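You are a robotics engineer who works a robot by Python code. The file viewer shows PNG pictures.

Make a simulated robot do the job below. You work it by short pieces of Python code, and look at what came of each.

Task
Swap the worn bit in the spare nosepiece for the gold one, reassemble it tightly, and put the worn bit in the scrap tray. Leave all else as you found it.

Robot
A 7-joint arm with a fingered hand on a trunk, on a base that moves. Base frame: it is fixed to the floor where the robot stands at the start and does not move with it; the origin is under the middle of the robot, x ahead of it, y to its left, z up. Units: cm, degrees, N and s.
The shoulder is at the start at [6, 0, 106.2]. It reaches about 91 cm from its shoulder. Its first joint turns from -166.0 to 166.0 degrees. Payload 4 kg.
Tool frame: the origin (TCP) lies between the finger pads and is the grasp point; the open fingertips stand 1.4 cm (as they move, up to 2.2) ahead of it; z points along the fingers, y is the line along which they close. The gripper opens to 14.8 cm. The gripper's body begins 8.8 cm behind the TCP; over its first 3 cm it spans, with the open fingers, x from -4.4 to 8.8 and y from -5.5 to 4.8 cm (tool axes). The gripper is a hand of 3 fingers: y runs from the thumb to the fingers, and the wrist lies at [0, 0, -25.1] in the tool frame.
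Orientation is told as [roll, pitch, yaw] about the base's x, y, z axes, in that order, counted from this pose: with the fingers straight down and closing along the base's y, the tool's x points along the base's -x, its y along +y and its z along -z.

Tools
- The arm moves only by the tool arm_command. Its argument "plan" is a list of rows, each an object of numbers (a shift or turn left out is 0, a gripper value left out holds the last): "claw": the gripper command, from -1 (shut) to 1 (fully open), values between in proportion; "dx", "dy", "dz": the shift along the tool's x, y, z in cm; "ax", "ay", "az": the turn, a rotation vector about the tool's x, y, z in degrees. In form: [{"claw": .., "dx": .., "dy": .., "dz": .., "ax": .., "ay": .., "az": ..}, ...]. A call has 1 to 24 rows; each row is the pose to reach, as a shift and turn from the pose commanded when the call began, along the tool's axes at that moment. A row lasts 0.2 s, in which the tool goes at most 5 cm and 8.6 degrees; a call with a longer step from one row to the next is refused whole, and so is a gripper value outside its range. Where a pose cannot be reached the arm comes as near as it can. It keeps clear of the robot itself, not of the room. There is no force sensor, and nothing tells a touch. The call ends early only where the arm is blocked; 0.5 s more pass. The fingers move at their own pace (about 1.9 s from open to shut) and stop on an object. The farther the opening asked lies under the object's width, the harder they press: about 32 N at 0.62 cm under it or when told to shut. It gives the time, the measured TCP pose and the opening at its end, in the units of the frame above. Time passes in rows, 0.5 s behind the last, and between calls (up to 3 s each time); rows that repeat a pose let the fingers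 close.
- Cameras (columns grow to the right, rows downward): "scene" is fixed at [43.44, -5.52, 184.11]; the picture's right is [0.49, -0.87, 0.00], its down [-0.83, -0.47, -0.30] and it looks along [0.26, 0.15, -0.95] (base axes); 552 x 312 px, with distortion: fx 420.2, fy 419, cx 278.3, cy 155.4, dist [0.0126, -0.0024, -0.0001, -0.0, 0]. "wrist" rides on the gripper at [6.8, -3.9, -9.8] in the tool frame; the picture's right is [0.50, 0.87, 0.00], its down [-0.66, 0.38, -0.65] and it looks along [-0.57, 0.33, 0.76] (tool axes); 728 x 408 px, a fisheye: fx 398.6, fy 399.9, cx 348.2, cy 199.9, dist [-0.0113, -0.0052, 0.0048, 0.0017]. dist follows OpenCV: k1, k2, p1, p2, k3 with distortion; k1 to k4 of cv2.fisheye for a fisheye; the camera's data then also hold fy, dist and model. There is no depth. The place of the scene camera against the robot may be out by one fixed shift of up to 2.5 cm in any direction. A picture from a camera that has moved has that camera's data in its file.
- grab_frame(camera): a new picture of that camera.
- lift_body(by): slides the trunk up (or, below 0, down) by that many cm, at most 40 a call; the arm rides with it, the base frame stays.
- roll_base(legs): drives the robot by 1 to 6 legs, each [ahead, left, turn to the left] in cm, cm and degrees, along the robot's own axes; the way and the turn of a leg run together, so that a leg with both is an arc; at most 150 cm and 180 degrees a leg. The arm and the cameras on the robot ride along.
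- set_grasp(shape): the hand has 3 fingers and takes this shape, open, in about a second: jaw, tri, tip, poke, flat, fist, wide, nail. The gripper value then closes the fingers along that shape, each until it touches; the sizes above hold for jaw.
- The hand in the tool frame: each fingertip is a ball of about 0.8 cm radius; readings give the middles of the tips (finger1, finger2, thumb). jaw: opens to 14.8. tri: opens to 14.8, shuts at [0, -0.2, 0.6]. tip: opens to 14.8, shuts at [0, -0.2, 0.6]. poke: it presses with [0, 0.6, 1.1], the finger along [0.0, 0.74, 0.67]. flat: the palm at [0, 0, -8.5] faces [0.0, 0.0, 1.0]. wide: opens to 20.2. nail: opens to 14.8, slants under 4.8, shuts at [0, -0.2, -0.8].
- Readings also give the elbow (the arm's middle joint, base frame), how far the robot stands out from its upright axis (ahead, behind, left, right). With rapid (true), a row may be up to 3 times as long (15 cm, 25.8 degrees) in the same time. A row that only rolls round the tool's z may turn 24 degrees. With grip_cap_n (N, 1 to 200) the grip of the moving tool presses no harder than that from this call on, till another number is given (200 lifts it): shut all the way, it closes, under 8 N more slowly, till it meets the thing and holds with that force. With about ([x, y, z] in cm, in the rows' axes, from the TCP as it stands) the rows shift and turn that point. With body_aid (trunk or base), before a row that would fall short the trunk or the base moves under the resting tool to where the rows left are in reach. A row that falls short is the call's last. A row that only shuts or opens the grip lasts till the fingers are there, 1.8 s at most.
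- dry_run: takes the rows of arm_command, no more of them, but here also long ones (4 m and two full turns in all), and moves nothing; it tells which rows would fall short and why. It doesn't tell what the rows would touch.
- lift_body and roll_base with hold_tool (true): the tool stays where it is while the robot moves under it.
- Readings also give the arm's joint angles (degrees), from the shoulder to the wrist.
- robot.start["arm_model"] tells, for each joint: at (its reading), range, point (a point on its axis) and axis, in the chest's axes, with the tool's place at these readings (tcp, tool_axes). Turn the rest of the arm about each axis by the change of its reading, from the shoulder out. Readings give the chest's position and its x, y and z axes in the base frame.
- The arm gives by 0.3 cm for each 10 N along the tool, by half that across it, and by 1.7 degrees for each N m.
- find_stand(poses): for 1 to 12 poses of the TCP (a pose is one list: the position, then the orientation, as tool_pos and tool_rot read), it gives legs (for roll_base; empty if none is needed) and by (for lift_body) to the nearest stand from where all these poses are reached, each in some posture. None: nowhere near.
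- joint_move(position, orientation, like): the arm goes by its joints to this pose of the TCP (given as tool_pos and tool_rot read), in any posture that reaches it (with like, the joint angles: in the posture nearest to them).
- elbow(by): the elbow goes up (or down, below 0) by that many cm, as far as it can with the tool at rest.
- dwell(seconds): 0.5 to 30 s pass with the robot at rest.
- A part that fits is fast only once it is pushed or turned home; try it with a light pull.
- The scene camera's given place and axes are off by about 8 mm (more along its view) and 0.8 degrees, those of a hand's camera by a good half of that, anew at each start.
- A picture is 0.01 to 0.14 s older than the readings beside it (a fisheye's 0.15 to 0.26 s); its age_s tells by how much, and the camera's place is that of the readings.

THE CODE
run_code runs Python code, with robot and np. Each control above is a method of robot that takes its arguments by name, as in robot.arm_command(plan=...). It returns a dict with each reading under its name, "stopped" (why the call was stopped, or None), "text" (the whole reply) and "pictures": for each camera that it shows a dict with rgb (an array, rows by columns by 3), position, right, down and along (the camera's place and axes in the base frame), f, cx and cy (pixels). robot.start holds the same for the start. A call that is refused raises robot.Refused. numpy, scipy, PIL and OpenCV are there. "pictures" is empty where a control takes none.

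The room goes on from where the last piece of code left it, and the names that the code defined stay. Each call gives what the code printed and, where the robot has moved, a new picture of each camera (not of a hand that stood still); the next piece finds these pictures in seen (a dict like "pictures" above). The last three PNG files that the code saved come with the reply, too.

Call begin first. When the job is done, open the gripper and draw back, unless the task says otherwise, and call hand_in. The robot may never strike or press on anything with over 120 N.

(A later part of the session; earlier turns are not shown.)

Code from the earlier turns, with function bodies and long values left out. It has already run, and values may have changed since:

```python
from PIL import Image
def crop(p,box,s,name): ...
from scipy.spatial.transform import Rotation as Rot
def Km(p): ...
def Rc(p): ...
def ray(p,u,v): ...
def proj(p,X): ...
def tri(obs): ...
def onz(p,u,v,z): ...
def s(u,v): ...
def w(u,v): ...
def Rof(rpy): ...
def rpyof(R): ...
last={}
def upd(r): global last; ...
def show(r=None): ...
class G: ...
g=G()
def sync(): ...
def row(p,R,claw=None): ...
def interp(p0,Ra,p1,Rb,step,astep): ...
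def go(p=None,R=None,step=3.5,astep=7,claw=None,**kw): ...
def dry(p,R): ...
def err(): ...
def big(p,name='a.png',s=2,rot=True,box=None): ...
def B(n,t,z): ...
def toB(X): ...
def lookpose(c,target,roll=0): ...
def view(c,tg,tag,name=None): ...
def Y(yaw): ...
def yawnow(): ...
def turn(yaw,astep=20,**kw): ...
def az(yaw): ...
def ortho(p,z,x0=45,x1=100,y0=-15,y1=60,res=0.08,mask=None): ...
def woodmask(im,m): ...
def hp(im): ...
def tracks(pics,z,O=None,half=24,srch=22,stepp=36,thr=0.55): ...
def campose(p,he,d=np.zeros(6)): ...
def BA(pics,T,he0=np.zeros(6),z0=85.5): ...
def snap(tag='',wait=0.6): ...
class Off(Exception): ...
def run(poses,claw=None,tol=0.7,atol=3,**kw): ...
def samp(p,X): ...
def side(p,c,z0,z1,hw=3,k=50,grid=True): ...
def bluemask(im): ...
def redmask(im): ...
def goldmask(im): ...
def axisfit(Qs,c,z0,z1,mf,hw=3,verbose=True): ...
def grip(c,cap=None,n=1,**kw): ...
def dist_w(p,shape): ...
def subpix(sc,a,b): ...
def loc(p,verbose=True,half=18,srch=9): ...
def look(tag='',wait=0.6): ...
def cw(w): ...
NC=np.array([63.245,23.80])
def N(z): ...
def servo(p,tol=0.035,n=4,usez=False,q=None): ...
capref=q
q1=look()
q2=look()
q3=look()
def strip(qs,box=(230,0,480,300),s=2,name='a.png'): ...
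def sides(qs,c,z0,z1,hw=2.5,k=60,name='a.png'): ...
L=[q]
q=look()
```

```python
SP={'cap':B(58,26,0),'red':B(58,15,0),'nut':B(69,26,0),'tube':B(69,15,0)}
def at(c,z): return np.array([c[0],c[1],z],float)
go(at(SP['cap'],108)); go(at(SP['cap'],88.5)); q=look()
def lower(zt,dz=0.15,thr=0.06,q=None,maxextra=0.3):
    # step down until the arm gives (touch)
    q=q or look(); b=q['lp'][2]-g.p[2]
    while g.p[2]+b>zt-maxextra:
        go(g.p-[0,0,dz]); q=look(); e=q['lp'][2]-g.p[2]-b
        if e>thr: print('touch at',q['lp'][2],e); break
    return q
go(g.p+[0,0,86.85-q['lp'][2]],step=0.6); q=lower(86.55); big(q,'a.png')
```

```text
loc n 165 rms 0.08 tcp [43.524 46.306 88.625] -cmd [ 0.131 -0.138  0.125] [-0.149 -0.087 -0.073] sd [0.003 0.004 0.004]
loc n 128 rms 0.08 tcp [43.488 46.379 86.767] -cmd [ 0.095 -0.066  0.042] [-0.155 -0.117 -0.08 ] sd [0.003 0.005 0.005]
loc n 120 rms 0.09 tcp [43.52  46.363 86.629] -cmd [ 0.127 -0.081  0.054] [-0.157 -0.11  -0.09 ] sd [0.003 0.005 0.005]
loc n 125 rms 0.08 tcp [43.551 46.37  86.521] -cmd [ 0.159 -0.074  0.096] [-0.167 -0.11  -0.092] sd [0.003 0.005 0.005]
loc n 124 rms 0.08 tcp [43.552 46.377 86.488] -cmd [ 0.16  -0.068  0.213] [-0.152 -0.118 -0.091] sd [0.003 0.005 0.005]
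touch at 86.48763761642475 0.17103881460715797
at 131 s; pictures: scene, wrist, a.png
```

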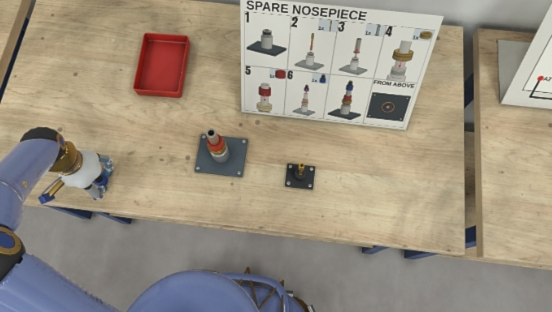

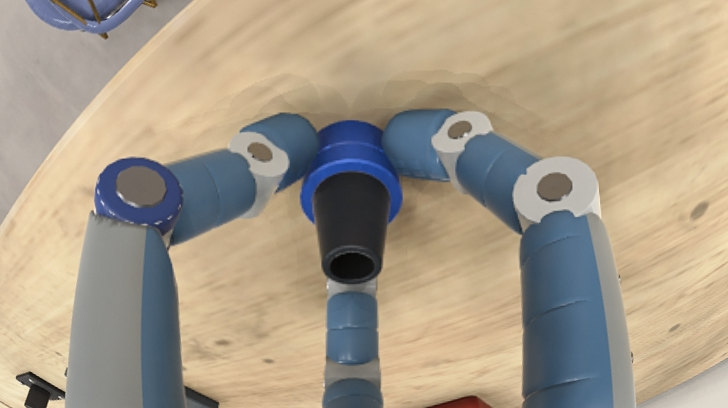

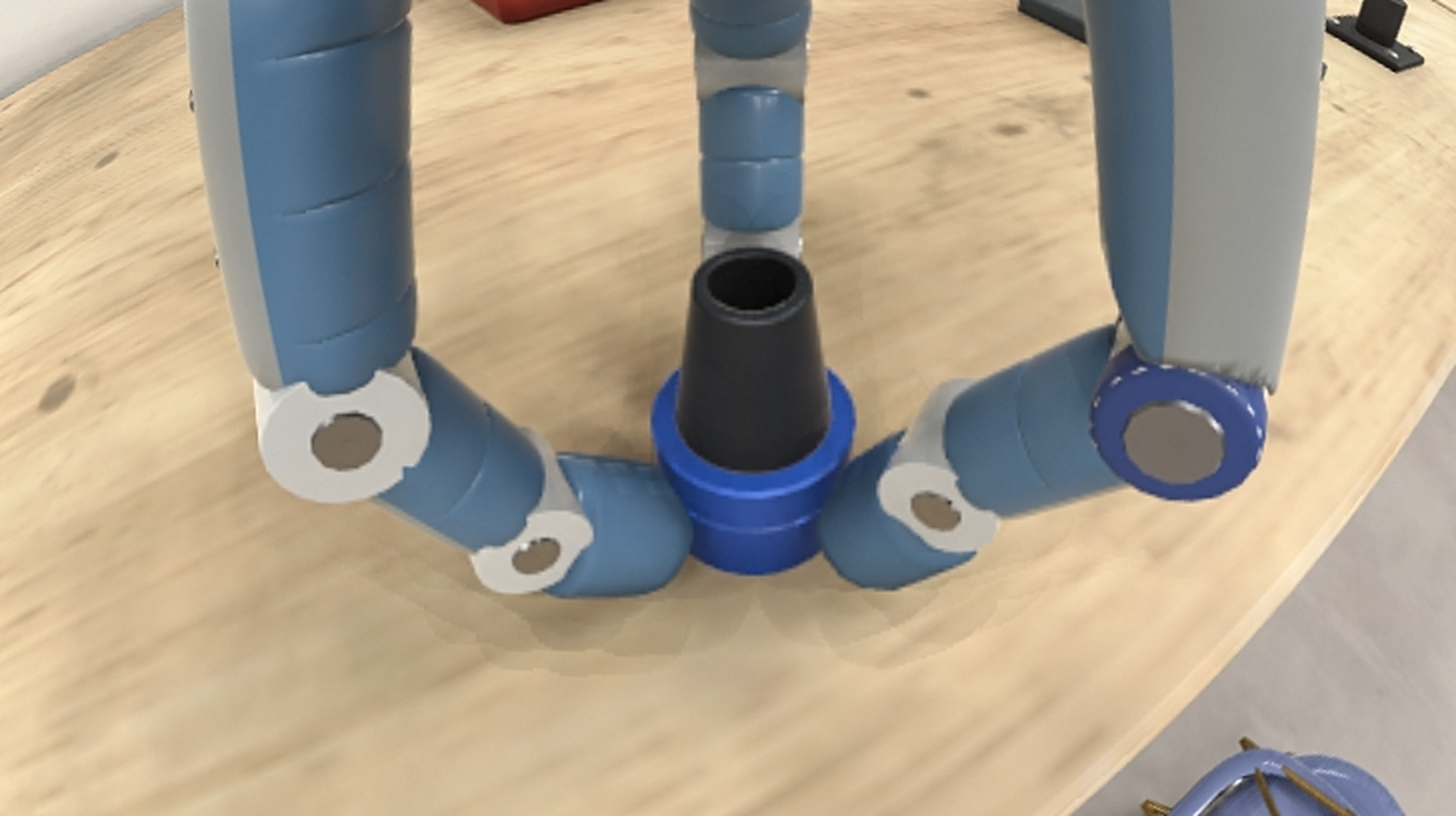

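```python
PL={'cap':q['lp'].copy()}
go(g.p+[0,0,0.12]); grip(cw(5.0)); qa=look(); go(g.p+[0,0,6],step=1.5); qb=look()
go(at(g.p,108)); grip(cw(6)); go(N(108)+[-0.12,0.06,0]); qc=look(); go(g.p+[0,0,96.25-108],step=2); q=servo(N(96.3),usez=True); redref=q
strip([qa,qb,q]); sides([qc,q],NC,92,104,k=80,name='b.png')
```

```text
loc n 116 rms 0.08 tcp [43.532 46.45  86.508] -cmd [0.139 0.006 0.113] [ 0.029 -0.076 -0.07 ] sd [0.004 0.005 0.005]
loc n 196 rms 0.06 tcp [43.672 46.396 92.328] -cmd [ 0.28  -0.049 -0.067] [-0.117 -0.109 -0.062] sd [0.004 0.005 0.005]
loc n 197 rms 0.05 tcp [ 63.181  23.741 108.203] -cmd [ 0.056 -0.119  0.203] [-0.124 -0.154 -0.126] sd [0.009 0.009 0.006]
loc n 152 rms 0.07 tcp [63.276 23.691 96.162] -cmd [ 0.151 -0.169 -0.088] [-0.151 -0.134 -0.12 ] sd [0.004 0.007 0.004]
loc n 154 rms 0.06 tcp [63.233 23.79  96.341] -cmd [ 0.139 -0.179 -0.047] [-0.152 -0.144 -0.117] sd [0.004 0.007 0.004]
loc n 154 rms 0.06 tcp [63.232 23.79  96.341] -cmd [ 0.126 -0.189 -0.006] [-0.153 -0.145 -0.12 ] sd [0.004 0.007 0.004]
loc n 154 rms 0.06 tcp [63.242 23.815 96.295] -cmd [ 0.123 -0.173 -0.011] [-0.153 -0.139 -0.112] sd [0.004 0.007 0.004]
at 146 s; pictures: scene, wrist, a.png, b.png
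```

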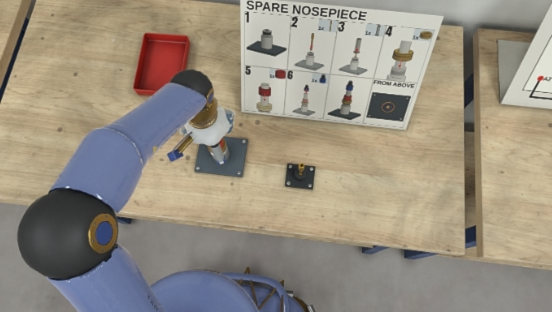

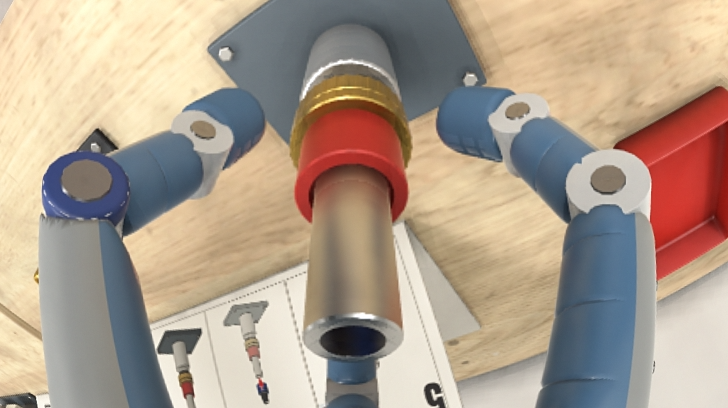

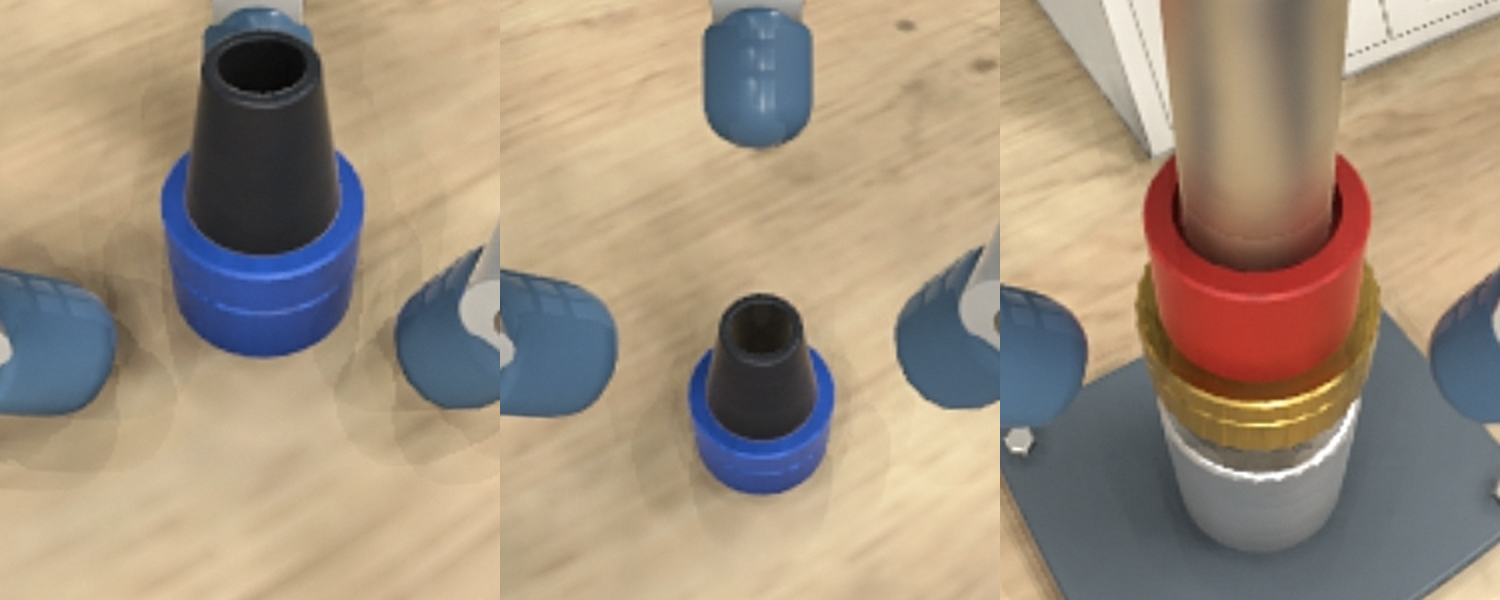

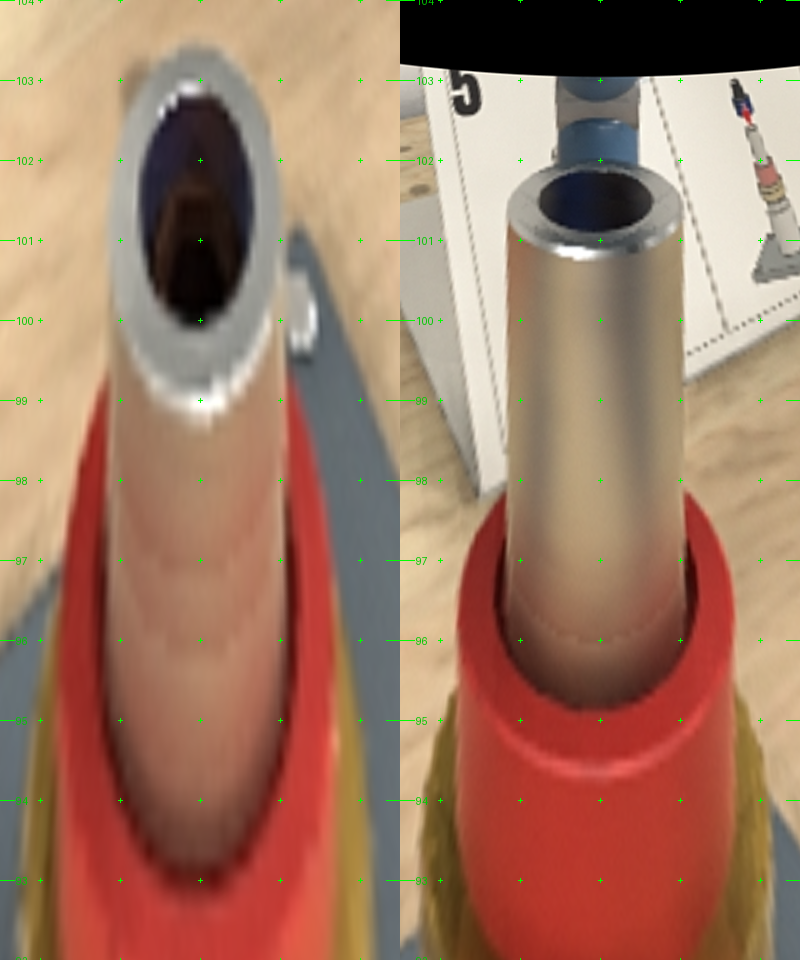

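```python
grip(-1,cap=10); q1=look(); print(last['width'],last['fingertips'])
go(g.p+[0,0,0.5],step=0.15); q2=look(); print(last['width'],last['fingertips'])
strip([q1,q2],box=(200,0,500,380),s=2)
```

```text
loc n 131 rms 0.07 tcp [63.234 23.813 96.283] -cmd [ 0.115 -0.176 -0.024] [-0.152 -0.121 -0.111] sd [0.004 0.007 0.004]
2.86 [[1.84, 1.1, 0.61], [-1.96, 1.15, 0.55], [-0.04, -2.11, 0.6]]
loc n 141 rms 0.08 tcp [63.258 23.843 96.843] -cmd [ 0.139 -0.146  0.036] [-0.136 -0.132 -0.099] sd [0.004 0.006 0.004]
2.86 [[1.84, 1.1, 0.61], [-1.96, 1.15, 0.55], [-0.04, -2.11, 0.6]]
at 150 s; pictures: scene, wrist, a.png
```

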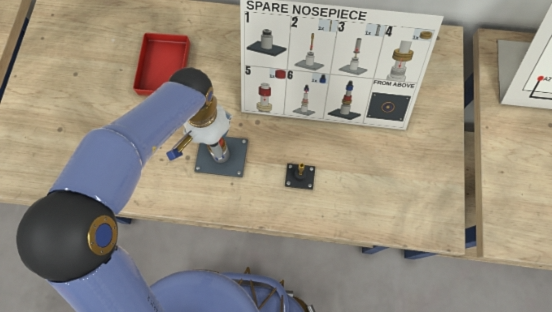

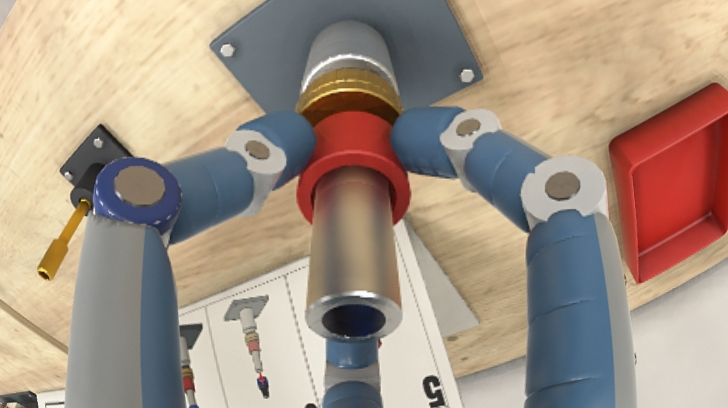

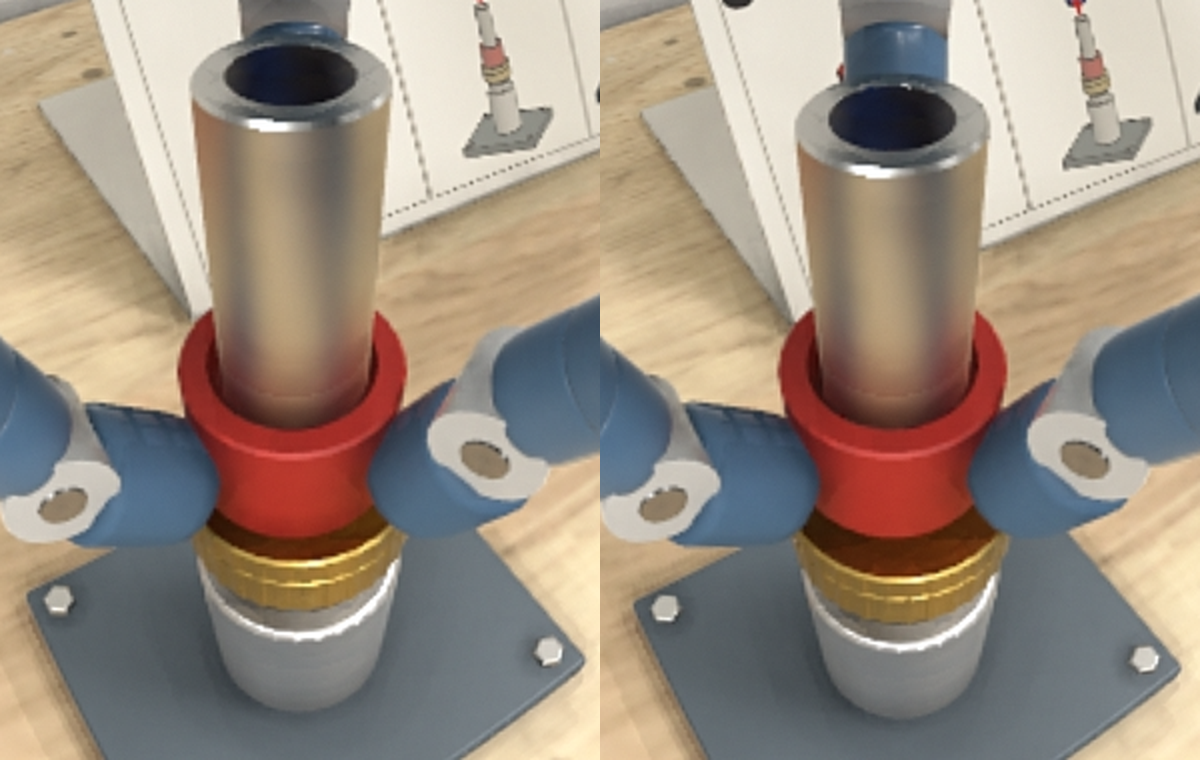

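```python
go(g.p+[0,0,3],step=0.6); qa=look(); go(g.p+[0,0,7],step=0.8); qb=look()
go(at(SP['red'],107)); go(at(SP['red'],88.8)); q=look()
go(g.p+[0,0,87.2-q['lp'][2]],step=0.6); q=lower(86.9); strip([qa,qb,q])
```

```text
loc n 161 rms 0.07 tcp [63.282 23.823 99.81 ] -cmd [ 0.163 -0.166  0.003] [-0.113 -0.13  -0.113] sd [0.006 0.007 0.005]
loc n 183 rms 0.06 tcp [ 63.194  23.823 106.866] -cmd [ 0.075 -0.166  0.06 ] [-0.096 -0.167 -0.109] sd [0.01  0.008 0.006]
loc n 159 rms 0.11 tcp [47.857 36.313 88.687] -cmd [ 0.201  0.009 -0.113] [-0.138 -0.115 -0.089] sd [0.003 0.004 0.005]
loc n 138 rms 0.12 tcp [47.857 36.319 87.314] -cmd [0.201 0.016 0.001] [-0.148 -0.115 -0.107] sd [0.004 0.004 0.005]
loc n 136 rms 0.11 tcp [47.86  36.336 87.177] -cmd [0.205 0.033 0.014] [-0.147 -0.108 -0.099] sd [0.004 0.004 0.005]
loc n 133 rms 0.10 tcp [47.809 36.234 86.994] -cmd [ 0.154 -0.07  -0.019] [-0.15  -0.109 -0.101] sd [0.004 0.005 0.005]
loc n 130 rms 0.10 tcp [47.812 36.252 86.858] -cmd [ 0.157 -0.052 -0.006] [-0.153 -0.12  -0.105] sd [0.004 0.004 0.005]
loc n 130 rms 0.10 tcp [47.806 36.254 86.815] -cmd [ 0.151 -0.05   0.102] [-0.15  -0.12  -0.091] sd [0.004 0.004 0.005]
touch at 86.81510580904289 0.10094224504096871
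at 164 s; pictures: scene, wrist, a.png
```

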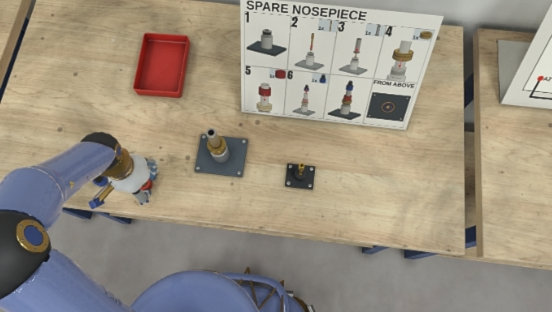

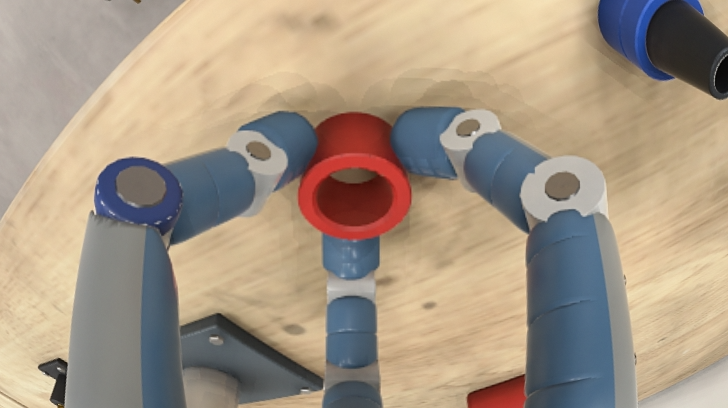

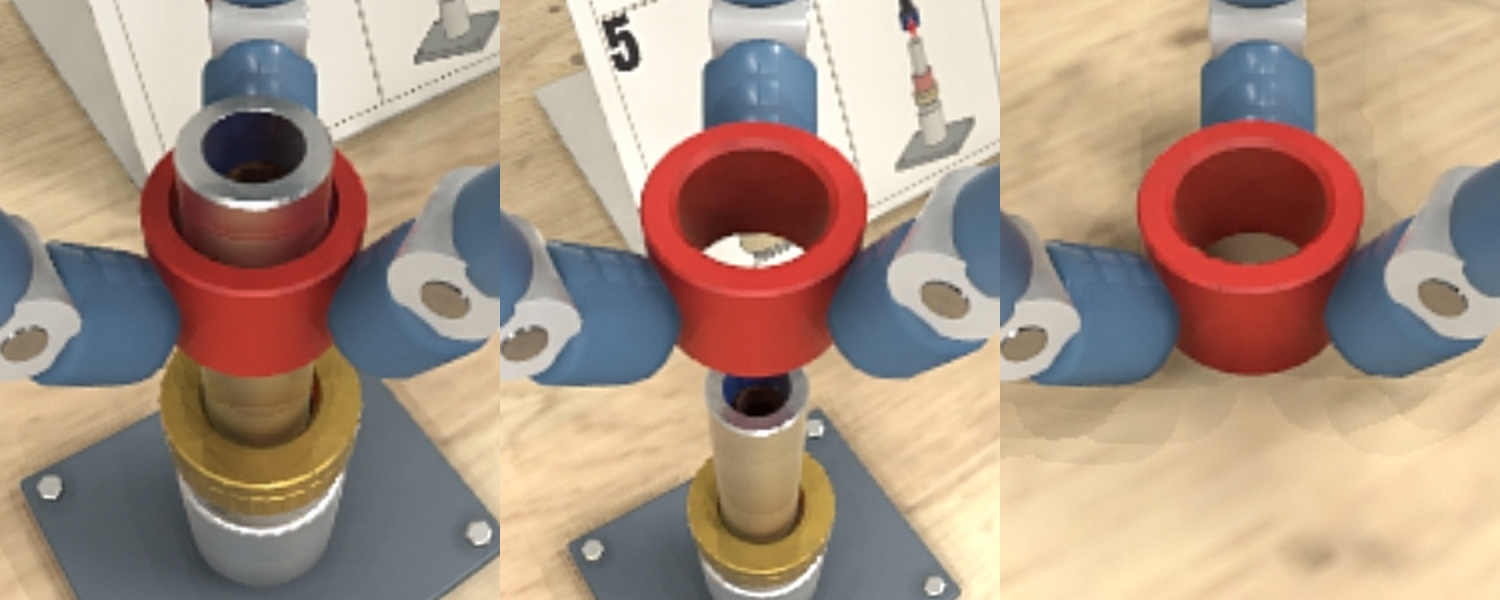

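```python
PL['red']=q['lp'].copy()
go(g.p+[0,0,0.08]); grip(cw(5.4)); go(g.p+[0,0,6],step=1.5); qa=look()
go(at(g.p,108)); grip(cw(6.2)); go(N(108)+[-0.12,0.1,0]); turn(-190); q=servo(N(108)); print(last['joint angles'],last['elbow'])
go(g.p+[0,0,94.2-q['lp'][2]],step=2); q=servo(N(94.2),usez=True,tol=0.05); nutref=q; big(q,'a.png')
```

```text
loc n 189 rms 0.09 tcp [47.753 36.249 92.785] -cmd [ 0.098 -0.055 -0.008] [-0.124 -0.121 -0.081] sd [0.004 0.005 0.005]
loc n 215 rms 0.04 tcp [ 63.287  23.792 108.079] -cmd [ 0.162 -0.108  0.079] [-0.138  0.134  0.011] sd [0.016 0.01  0.005]
loc n 145 rms 0.05 tcp [ 63.188  23.733 108.158] -cmd [ 0.105 -0.175  0.158] [-0.13   0.106  0.075] sd [0.019 0.013 0.007]
loc n 209 rms 0.04 tcp [ 63.293  23.817 108.122] -cmd [ 0.153 -0.158  0.122] [-0.14   0.133  0.079] sd [0.016 0.01  0.005]
loc n 225 rms 0.05 tcp [ 63.285  23.815 108.126] -cmd [ 0.193 -0.143  0.126] [-0.137  0.125  0.076] sd [0.016 0.01  0.005]
[-57.1, 40.4, -75.6, 96.0, 40.0, 76.3, 96.8] [31.21, 23.5, 138.44]
loc n 85 rms 0.08 tcp [63.177 23.876 94.073] -cmd [ 0.084 -0.081 -0.001] [-0.147  0.098  0.082] sd [0.006 0.007 0.005]
loc n 79 rms 0.07 tcp [63.33  23.82  94.181] -cmd [ 0.169 -0.061 -0.02 ] [-0.152  0.097  0.083] sd [0.006 0.008 0.005]
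loc n 84 rms 0.07 tcp [63.244 23.783 94.26 ] -cmd [ 0.168 -0.078  0.04 ] [-0.14   0.102  0.08 ] sd [0.006 0.007 0.005]
loc n 85 rms 0.08 tcp [63.245 23.783 94.256] -cmd [ 0.168 -0.095  0.096] [-0.142  0.101  0.08 ] sd [0.006 0.007 0.005]
at 182 s; pictures: scene, wrist, a.png
```

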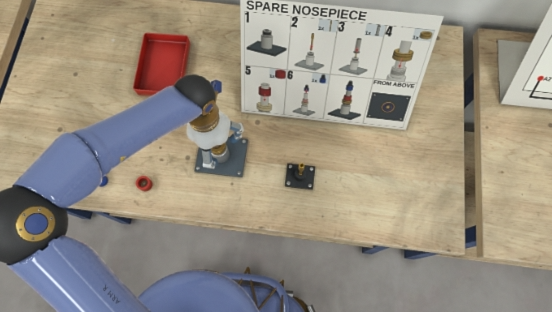

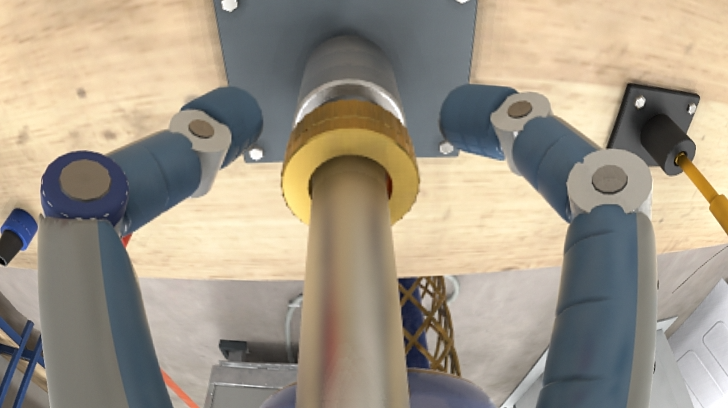

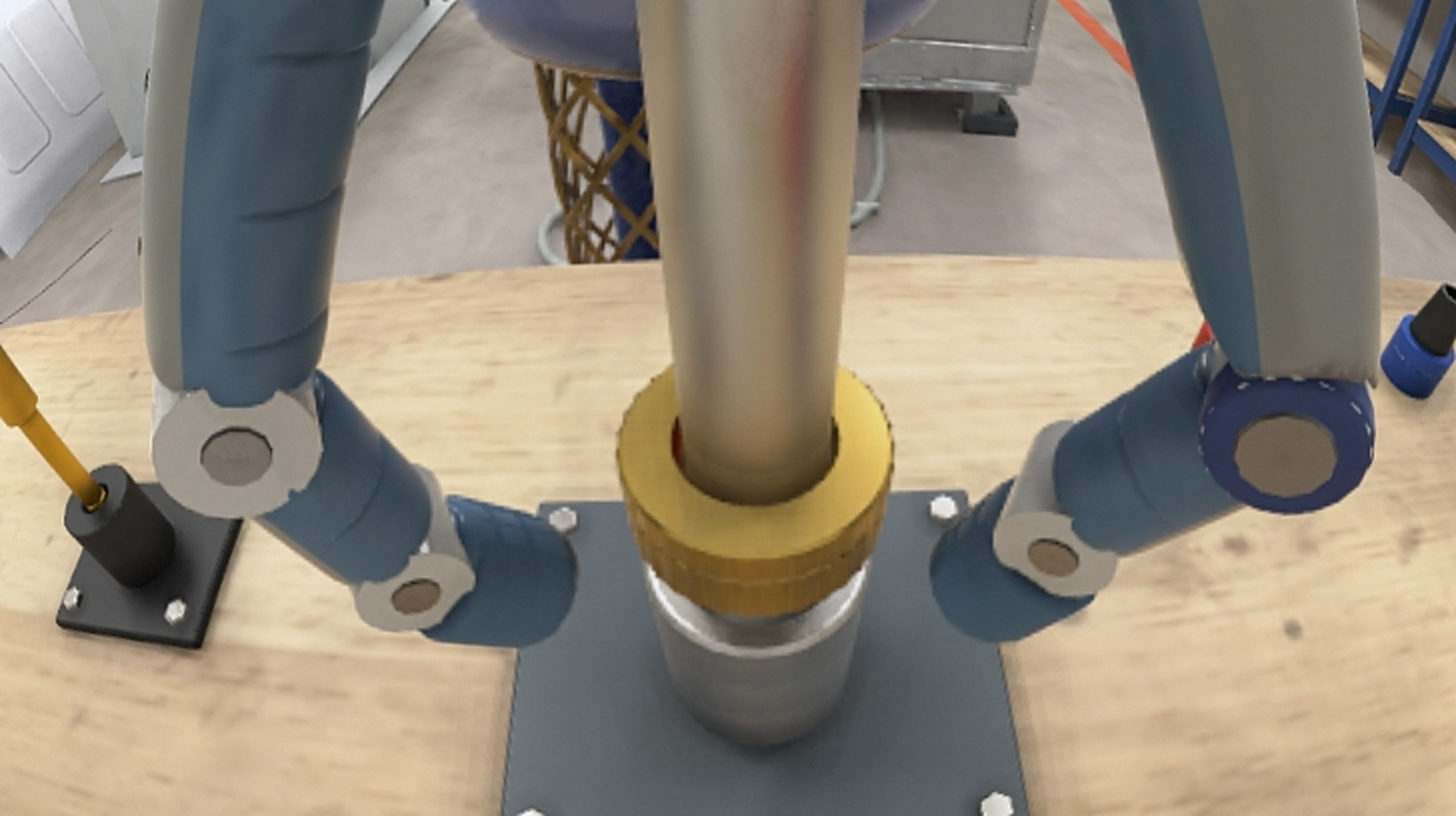

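```python
grip(-1,cap=200); q1=look(); print(last['width'],last['fingertips'])
L=[q1]
for y in [-188,-186,-183,-178,-170]:
    turn(y,astep=2); q=look(); L.append(q); print(y,last['width'],last['fingertips'])
strip([L[0],L[3],L[-1]],box=(250,50,455,250),s=3)
```

```text
loc n 92 rms 0.06 tcp [63.236 23.808 94.158] -cmd [ 0.159 -0.07  -0.003] [-0.186  0.088 -0.001] sd [0.006 0.007 0.004]
3.79 [[2.07, 1.28, 0.52], [-2.11, 1.2, 0.5], [0.0, -2.54, 0.47]]
loc n 95 rms 0.08 tcp [63.257 23.822 94.156] -cmd [ 0.18  -0.056 -0.004] [-0.187 -0.069 -0.039] sd [0.006 0.006 0.004]
-188 3.79 [[2.07, 1.28, 0.52], [-2.18, 1.18, 0.52], [0.0, -2.54, 0.47]]
loc n 95 rms 0.09 tcp [63.246 23.827 94.162] -cmd [ 0.168 -0.051  0.002] [-0.314 -0.021 -0.162] sd [0.006 0.006 0.004]
-186 3.79 [[2.09, 1.25, 0.5], [-2.17, 1.37, 0.49], [0.0, -2.54, 0.47]]
loc n 99 rms 0.07 tcp [63.232 23.818 94.185] -cmd [ 0.155 -0.06   0.024] [-0.004  0.209 -0.223] sd [0.006 0.006 0.004]
-183 3.78 [[2.2, 1.19, 0.5], [-2.17, 1.37, 0.49], [0.0, -2.54, 0.47]]
loc n 103 rms 0.07 tcp [63.244 23.83  94.162] -cmd [ 0.167 -0.048  0.001] [-0.188 -0.003 -0.227] sd [0.006 0.006 0.004]
-178 3.79 [[2.2, 1.19, 0.5], [-2.17, 1.37, 0.49], [0.0, -2.54, 0.47]]
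loc n 142 rms 0.06 tcp [63.262 23.811 94.173] -cmd [ 0.184 -0.068  0.013] [ 0.215 -0.064 -0.128] sd [0.007 0.004 0.004]
-170 3.78 [[2.06, 1.22, 0.5], [-2.13, 1.21, 0.56], [0.0, -2.54, 0.47]]
at 192 s; pictures: scene, wrist, a.png
```

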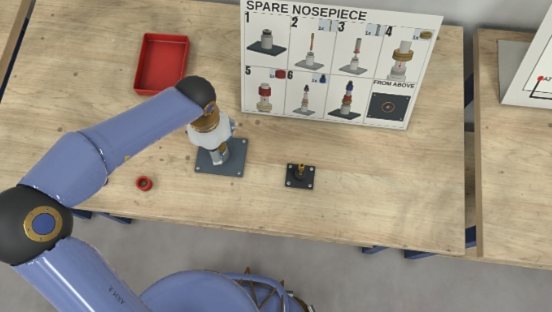

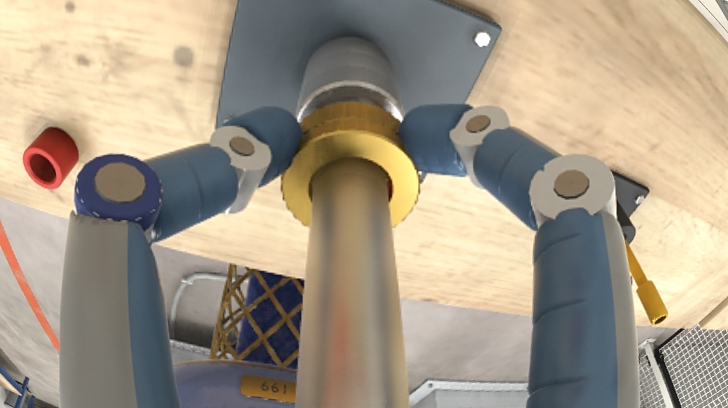

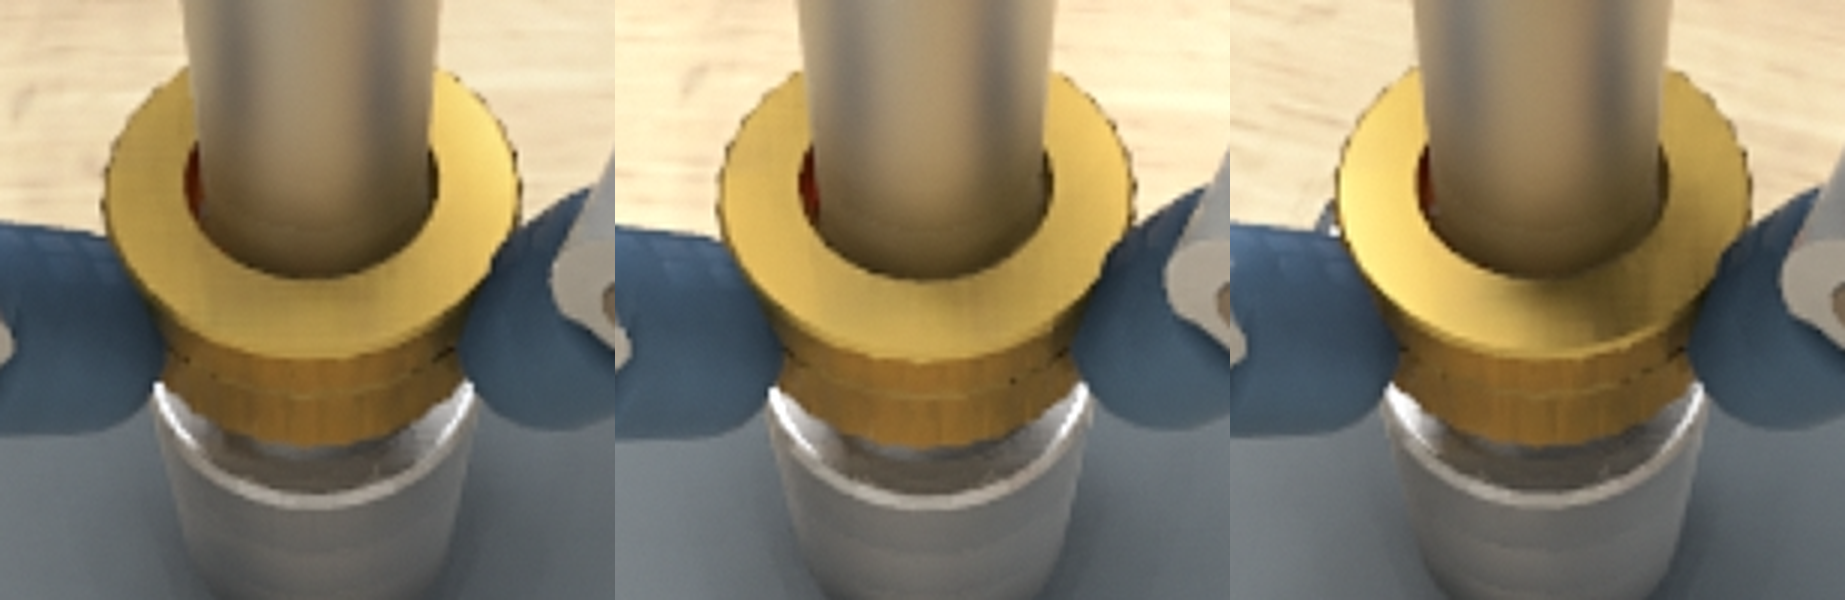

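```python
L=[q]
for y in [-125,-80,-35,10]:
    turn(y,astep=10); q=look(); L.append(q); print(y,last['width'],last['joint angles'])
    go(g.p+[0,0,0.02]) if False else None
strip([L[0],L[2],L[-1]],box=(250,50,455,250),s=3)
```

```text
loc n 89 rms 0.07 tcp [63.244 23.803 94.193] -cmd [ 0.167 -0.076  0.033] [-0.179 -0.265 -0.241] sd [0.011 0.005 0.007]
-125 3.78 [-44.7, 41.8, -51.2, 106.0, 40.6, 52.3, 32.3]
loc n 121 rms 0.08 tcp [63.236 23.798 94.19 ] -cmd [ 0.159 -0.08   0.029] [-0.182 -0.17  -0.107] sd [0.006 0.006 0.007]
-80 3.79 [-38.2, 37.5, -41.5, 106.0, 32.1, 48.7, -6.5]
loc n 130 rms 0.07 tcp [63.25  23.812 94.24 ] -cmd [ 0.173 -0.066  0.08 ] [-0.161 -0.175 -0.305] sd [0.004 0.007 0.004]
-35 3.78 [-30.9, 34.3, -31.3, 106.0, 23.7, 46.1, -44.7]
loc n 199 rms 0.08 tcp [63.278 23.849 94.265] -cmd [ 0.201 -0.029  0.105] [-0.05  -0.108 -0.146] sd [0.004 0.004 0.004]
10 3.77 [-21.5, 32.0, -19.2, 105.8, 14.4, 44.4, -82.4]
at 199 s; pictures: scene, wrist, a.png
```

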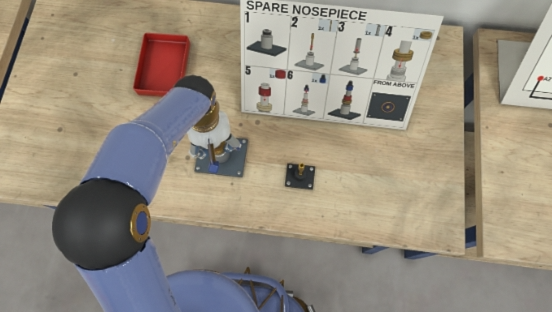

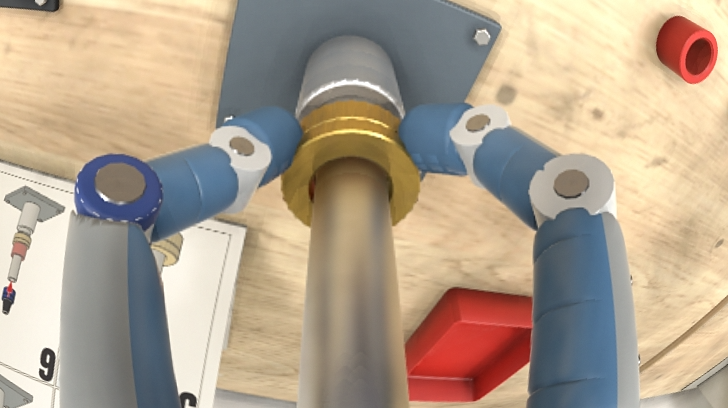

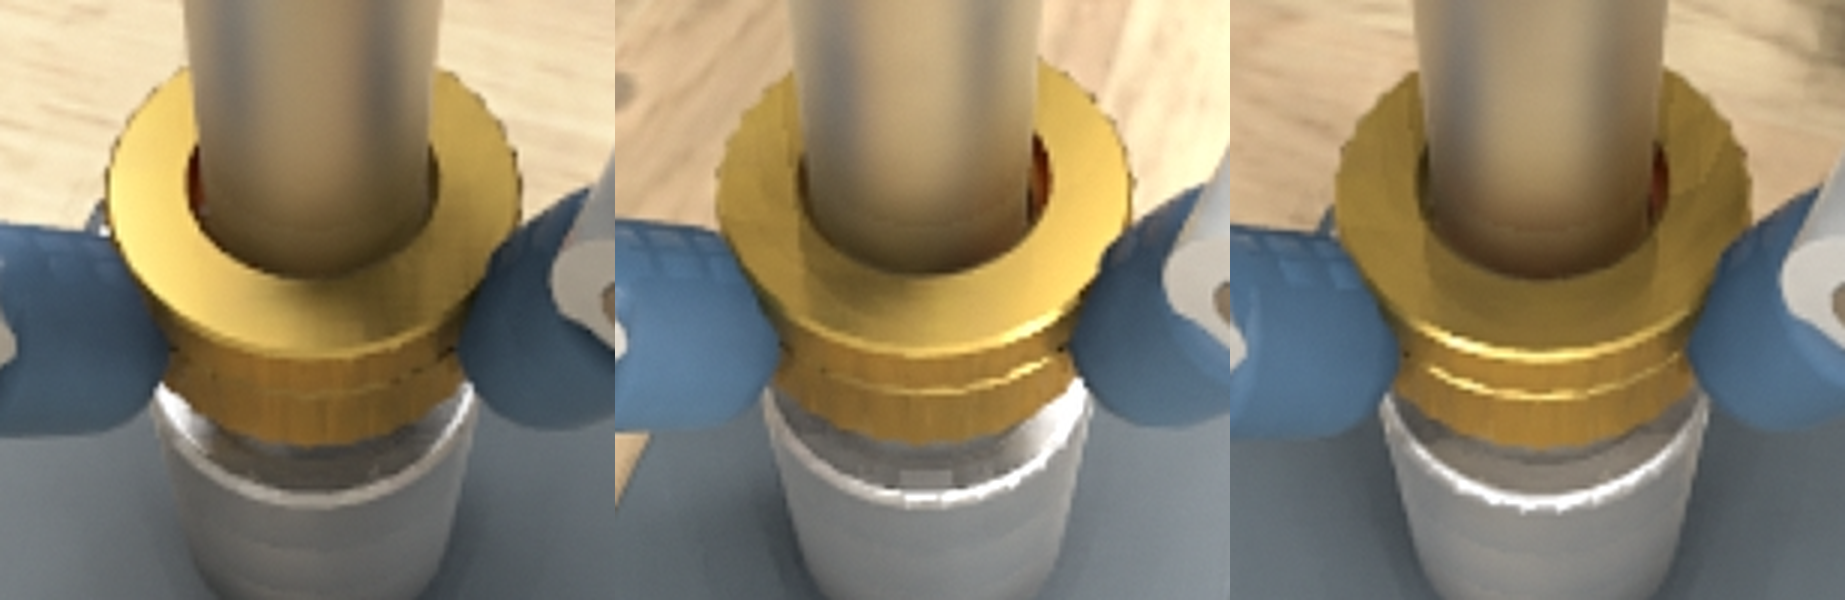

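```python
def screw(yaw,dz,astep=12,**kw):
    y0=yawnow(); n=max(1,int(np.ceil(abs(yaw-y0)/min(astep,8) ))); Rb=g.R.copy(); p0=g.p.copy()
    return run([(p0+[0,0,dz*i/n],Rb@Rot.from_euler('z',-(yaw-y0)*i/n,degrees=True).as_matrix()) for i in range(1,n+1)],**kw)
def pulltest(d=0.25):
    a=look(); go(g.p+[0,0,d],step=0.15); b=look(); r=b['lp'][2]-a['lp'][2]; print('PULL rise',round(r,3),'of',d); return r,a,b
screw(80,0.1); tot=270
r,a,b=pulltest(); print(last['joint angles'])
sides([nutref,a,b],NC,90,97,k=100)
```

```text
loc n 150 rms 0.10 tcp [63.233 23.841 94.294] -cmd [ 0.156 -0.037  0.033] [-0.026 -0.023 -0.193] sd [0.007 0.004 0.006]
loc n 152 rms 0.09 tcp [63.234 23.844 94.359] -cmd [ 0.157 -0.034 -0.151] [-0.061  0.035 -0.243] sd [0.007 0.004 0.006]
PULL rise 0.066 of 0.25
[-8.4, 30.4, -2.5, 105.9, 1.8, 43.8, -142.1]
at 203 s; pictures: scene, wrist, a.png
```

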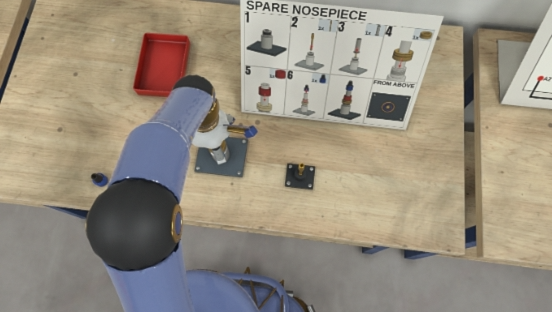

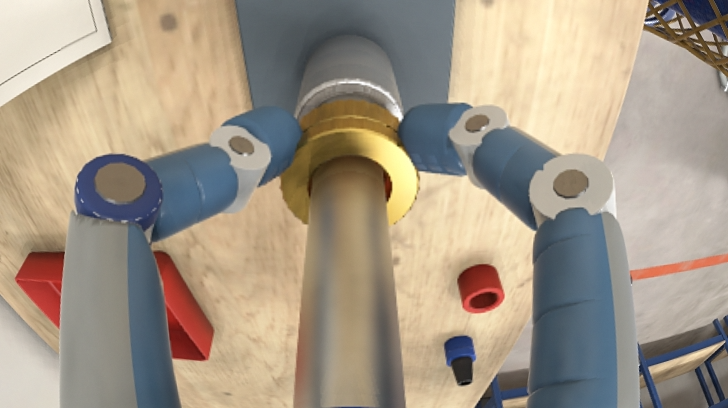

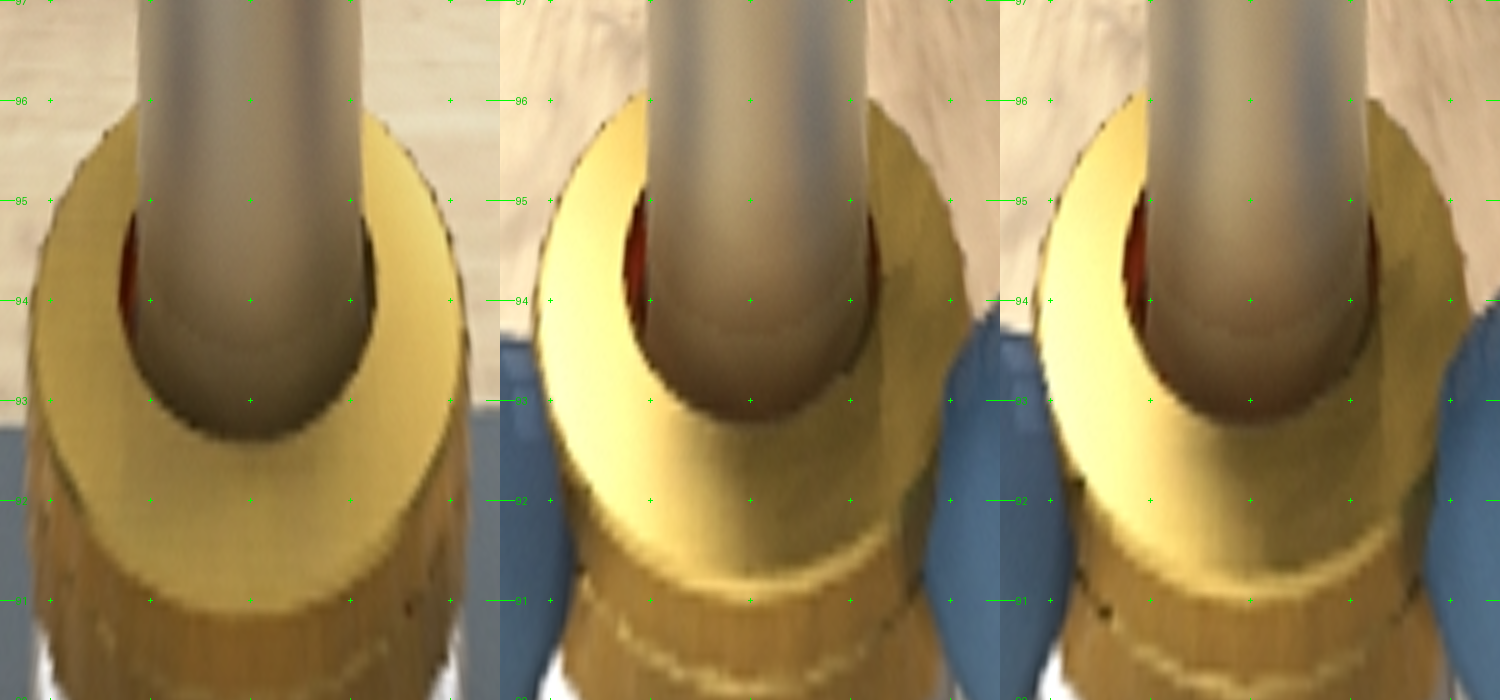

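```python
go(g.p-[0,0,0.25]); 
def regrip(yaw,zt,cap=20,w=5.6):
    grip(cw(w)); turn(yaw,astep=22); q=servo(N(zt),usez=True,tol=0.07,n=3); grip(-1,cap=cap); return q
free=False
for k in range(2):
    q=regrip(-190,94.2+tot/360*0.2)
    for y in (-100,-10,80):
        screw(y,0.05); tot+=90
        r,a,b=pulltest(); print('tot',tot,last['width'])
        if r>0.15: free=True; break
        go(g.p-[0,0,0.25])
    if free: break
sides([nutref,a,b],NC,90,97,k=100)
```

```text
loc n 83 rms 0.08 tcp [63.22  23.82  94.364] -cmd [ 0.143 -0.058  0.103] [ 0.05   0.11  -0.038] sd [0.006 0.007 0.005]
loc n 150 rms 0.09 tcp [63.206 23.799 94.329] -cmd [ 0.128 -0.079  0.018] [ 0.126  0.088 -0.231] sd [0.007 0.004 0.005]
loc n 147 rms 0.09 tcp [63.192 23.795 94.385] -cmd [ 0.115 -0.083 -0.176] [ 0.129  0.106 -0.282] sd [0.007 0.005 0.005]
PULL rise 0.056 of 0.25
tot 360 3.76
loc n 207 rms 0.08 tcp [63.238 23.769 94.368] -cmd [ 0.161 -0.109  0.008] [-0.132 -0.126 -0.042] sd [0.004 0.005 0.004]
loc n 211 rms 0.09 tcp [63.24  23.771 94.436] -cmd [ 0.163 -0.107 -0.174] [-0.218 -0.073 -0.135] sd [0.004 0.005 0.004]
PULL rise 0.068 of 0.25
tot 450 3.67
loc n 144 rms 0.09 tcp [63.334 23.811 94.437] -cmd [ 0.257 -0.067  0.027] [-0.    -0.322  0.022] sd [0.008 0.005 0.008]
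loc n 148 rms 0.10 tcp [63.331 23.815 94.492] -cmd [ 0.254 -0.063 -0.168] [-0.046 -0.266  0.008] sd [0.007 0.005 0.007]
PULL rise 0.055 of 0.25
tot 540 3.67
loc n 85 rms 0.08 tcp [63.215 23.822 94.494] -cmd [ 0.137 -0.056  0.083] [ 0.008  0.034 -0.078] sd [0.006 0.007 0.005]
loc n 139 rms 0.09 tcp [63.183 23.789 94.442] -cmd [ 0.106 -0.089 -0.018] [-0.076  0.121 -0.12 ] sd [0.007 0.005 0.005]
loc n 141 rms 0.09 tcp [63.201 23.801 94.503] -cmd [ 0.124 -0.077 -0.208] [-0.122  0.116 -0.145] sd [0.007 0.005 0.005]
PULL rise 0.06 of 0.25
tot 630 3.6
loc n 209 rms 0.08 tcp [63.253 23.781 94.517] -cmd [ 0.176 -0.097  0.007] [-0.324 -0.218  0.192] sd [0.004 0.005 0.004]
loc n 210 rms 0.09 tcp [63.255 23.777 94.579] -cmd [ 0.178 -0.101 -0.182] [-0.334 -0.145 -0.029] sd [0.004 0.005 0.004]
PULL rise 0.061 of 0.25
tot 720 3.59
loc n 157 rms 0.10 tcp [63.275 23.844 94.571] -cmd [ 0.198 -0.035  0.01 ] [ 0.082 -0.029 -0.034] sd [0.007 0.004 0.006]
loc n 156 rms 0.11 tcp [63.272 23.837 94.622] -cmd [ 0.195 -0.041 -0.188] [ 0.052  0.016 -0.029] sd [0.007 0.004 0.006]
PULL rise 0.051 of 0.25
tot 810 3.65
at 249 s; pictures: scene, wrist, a.png
```

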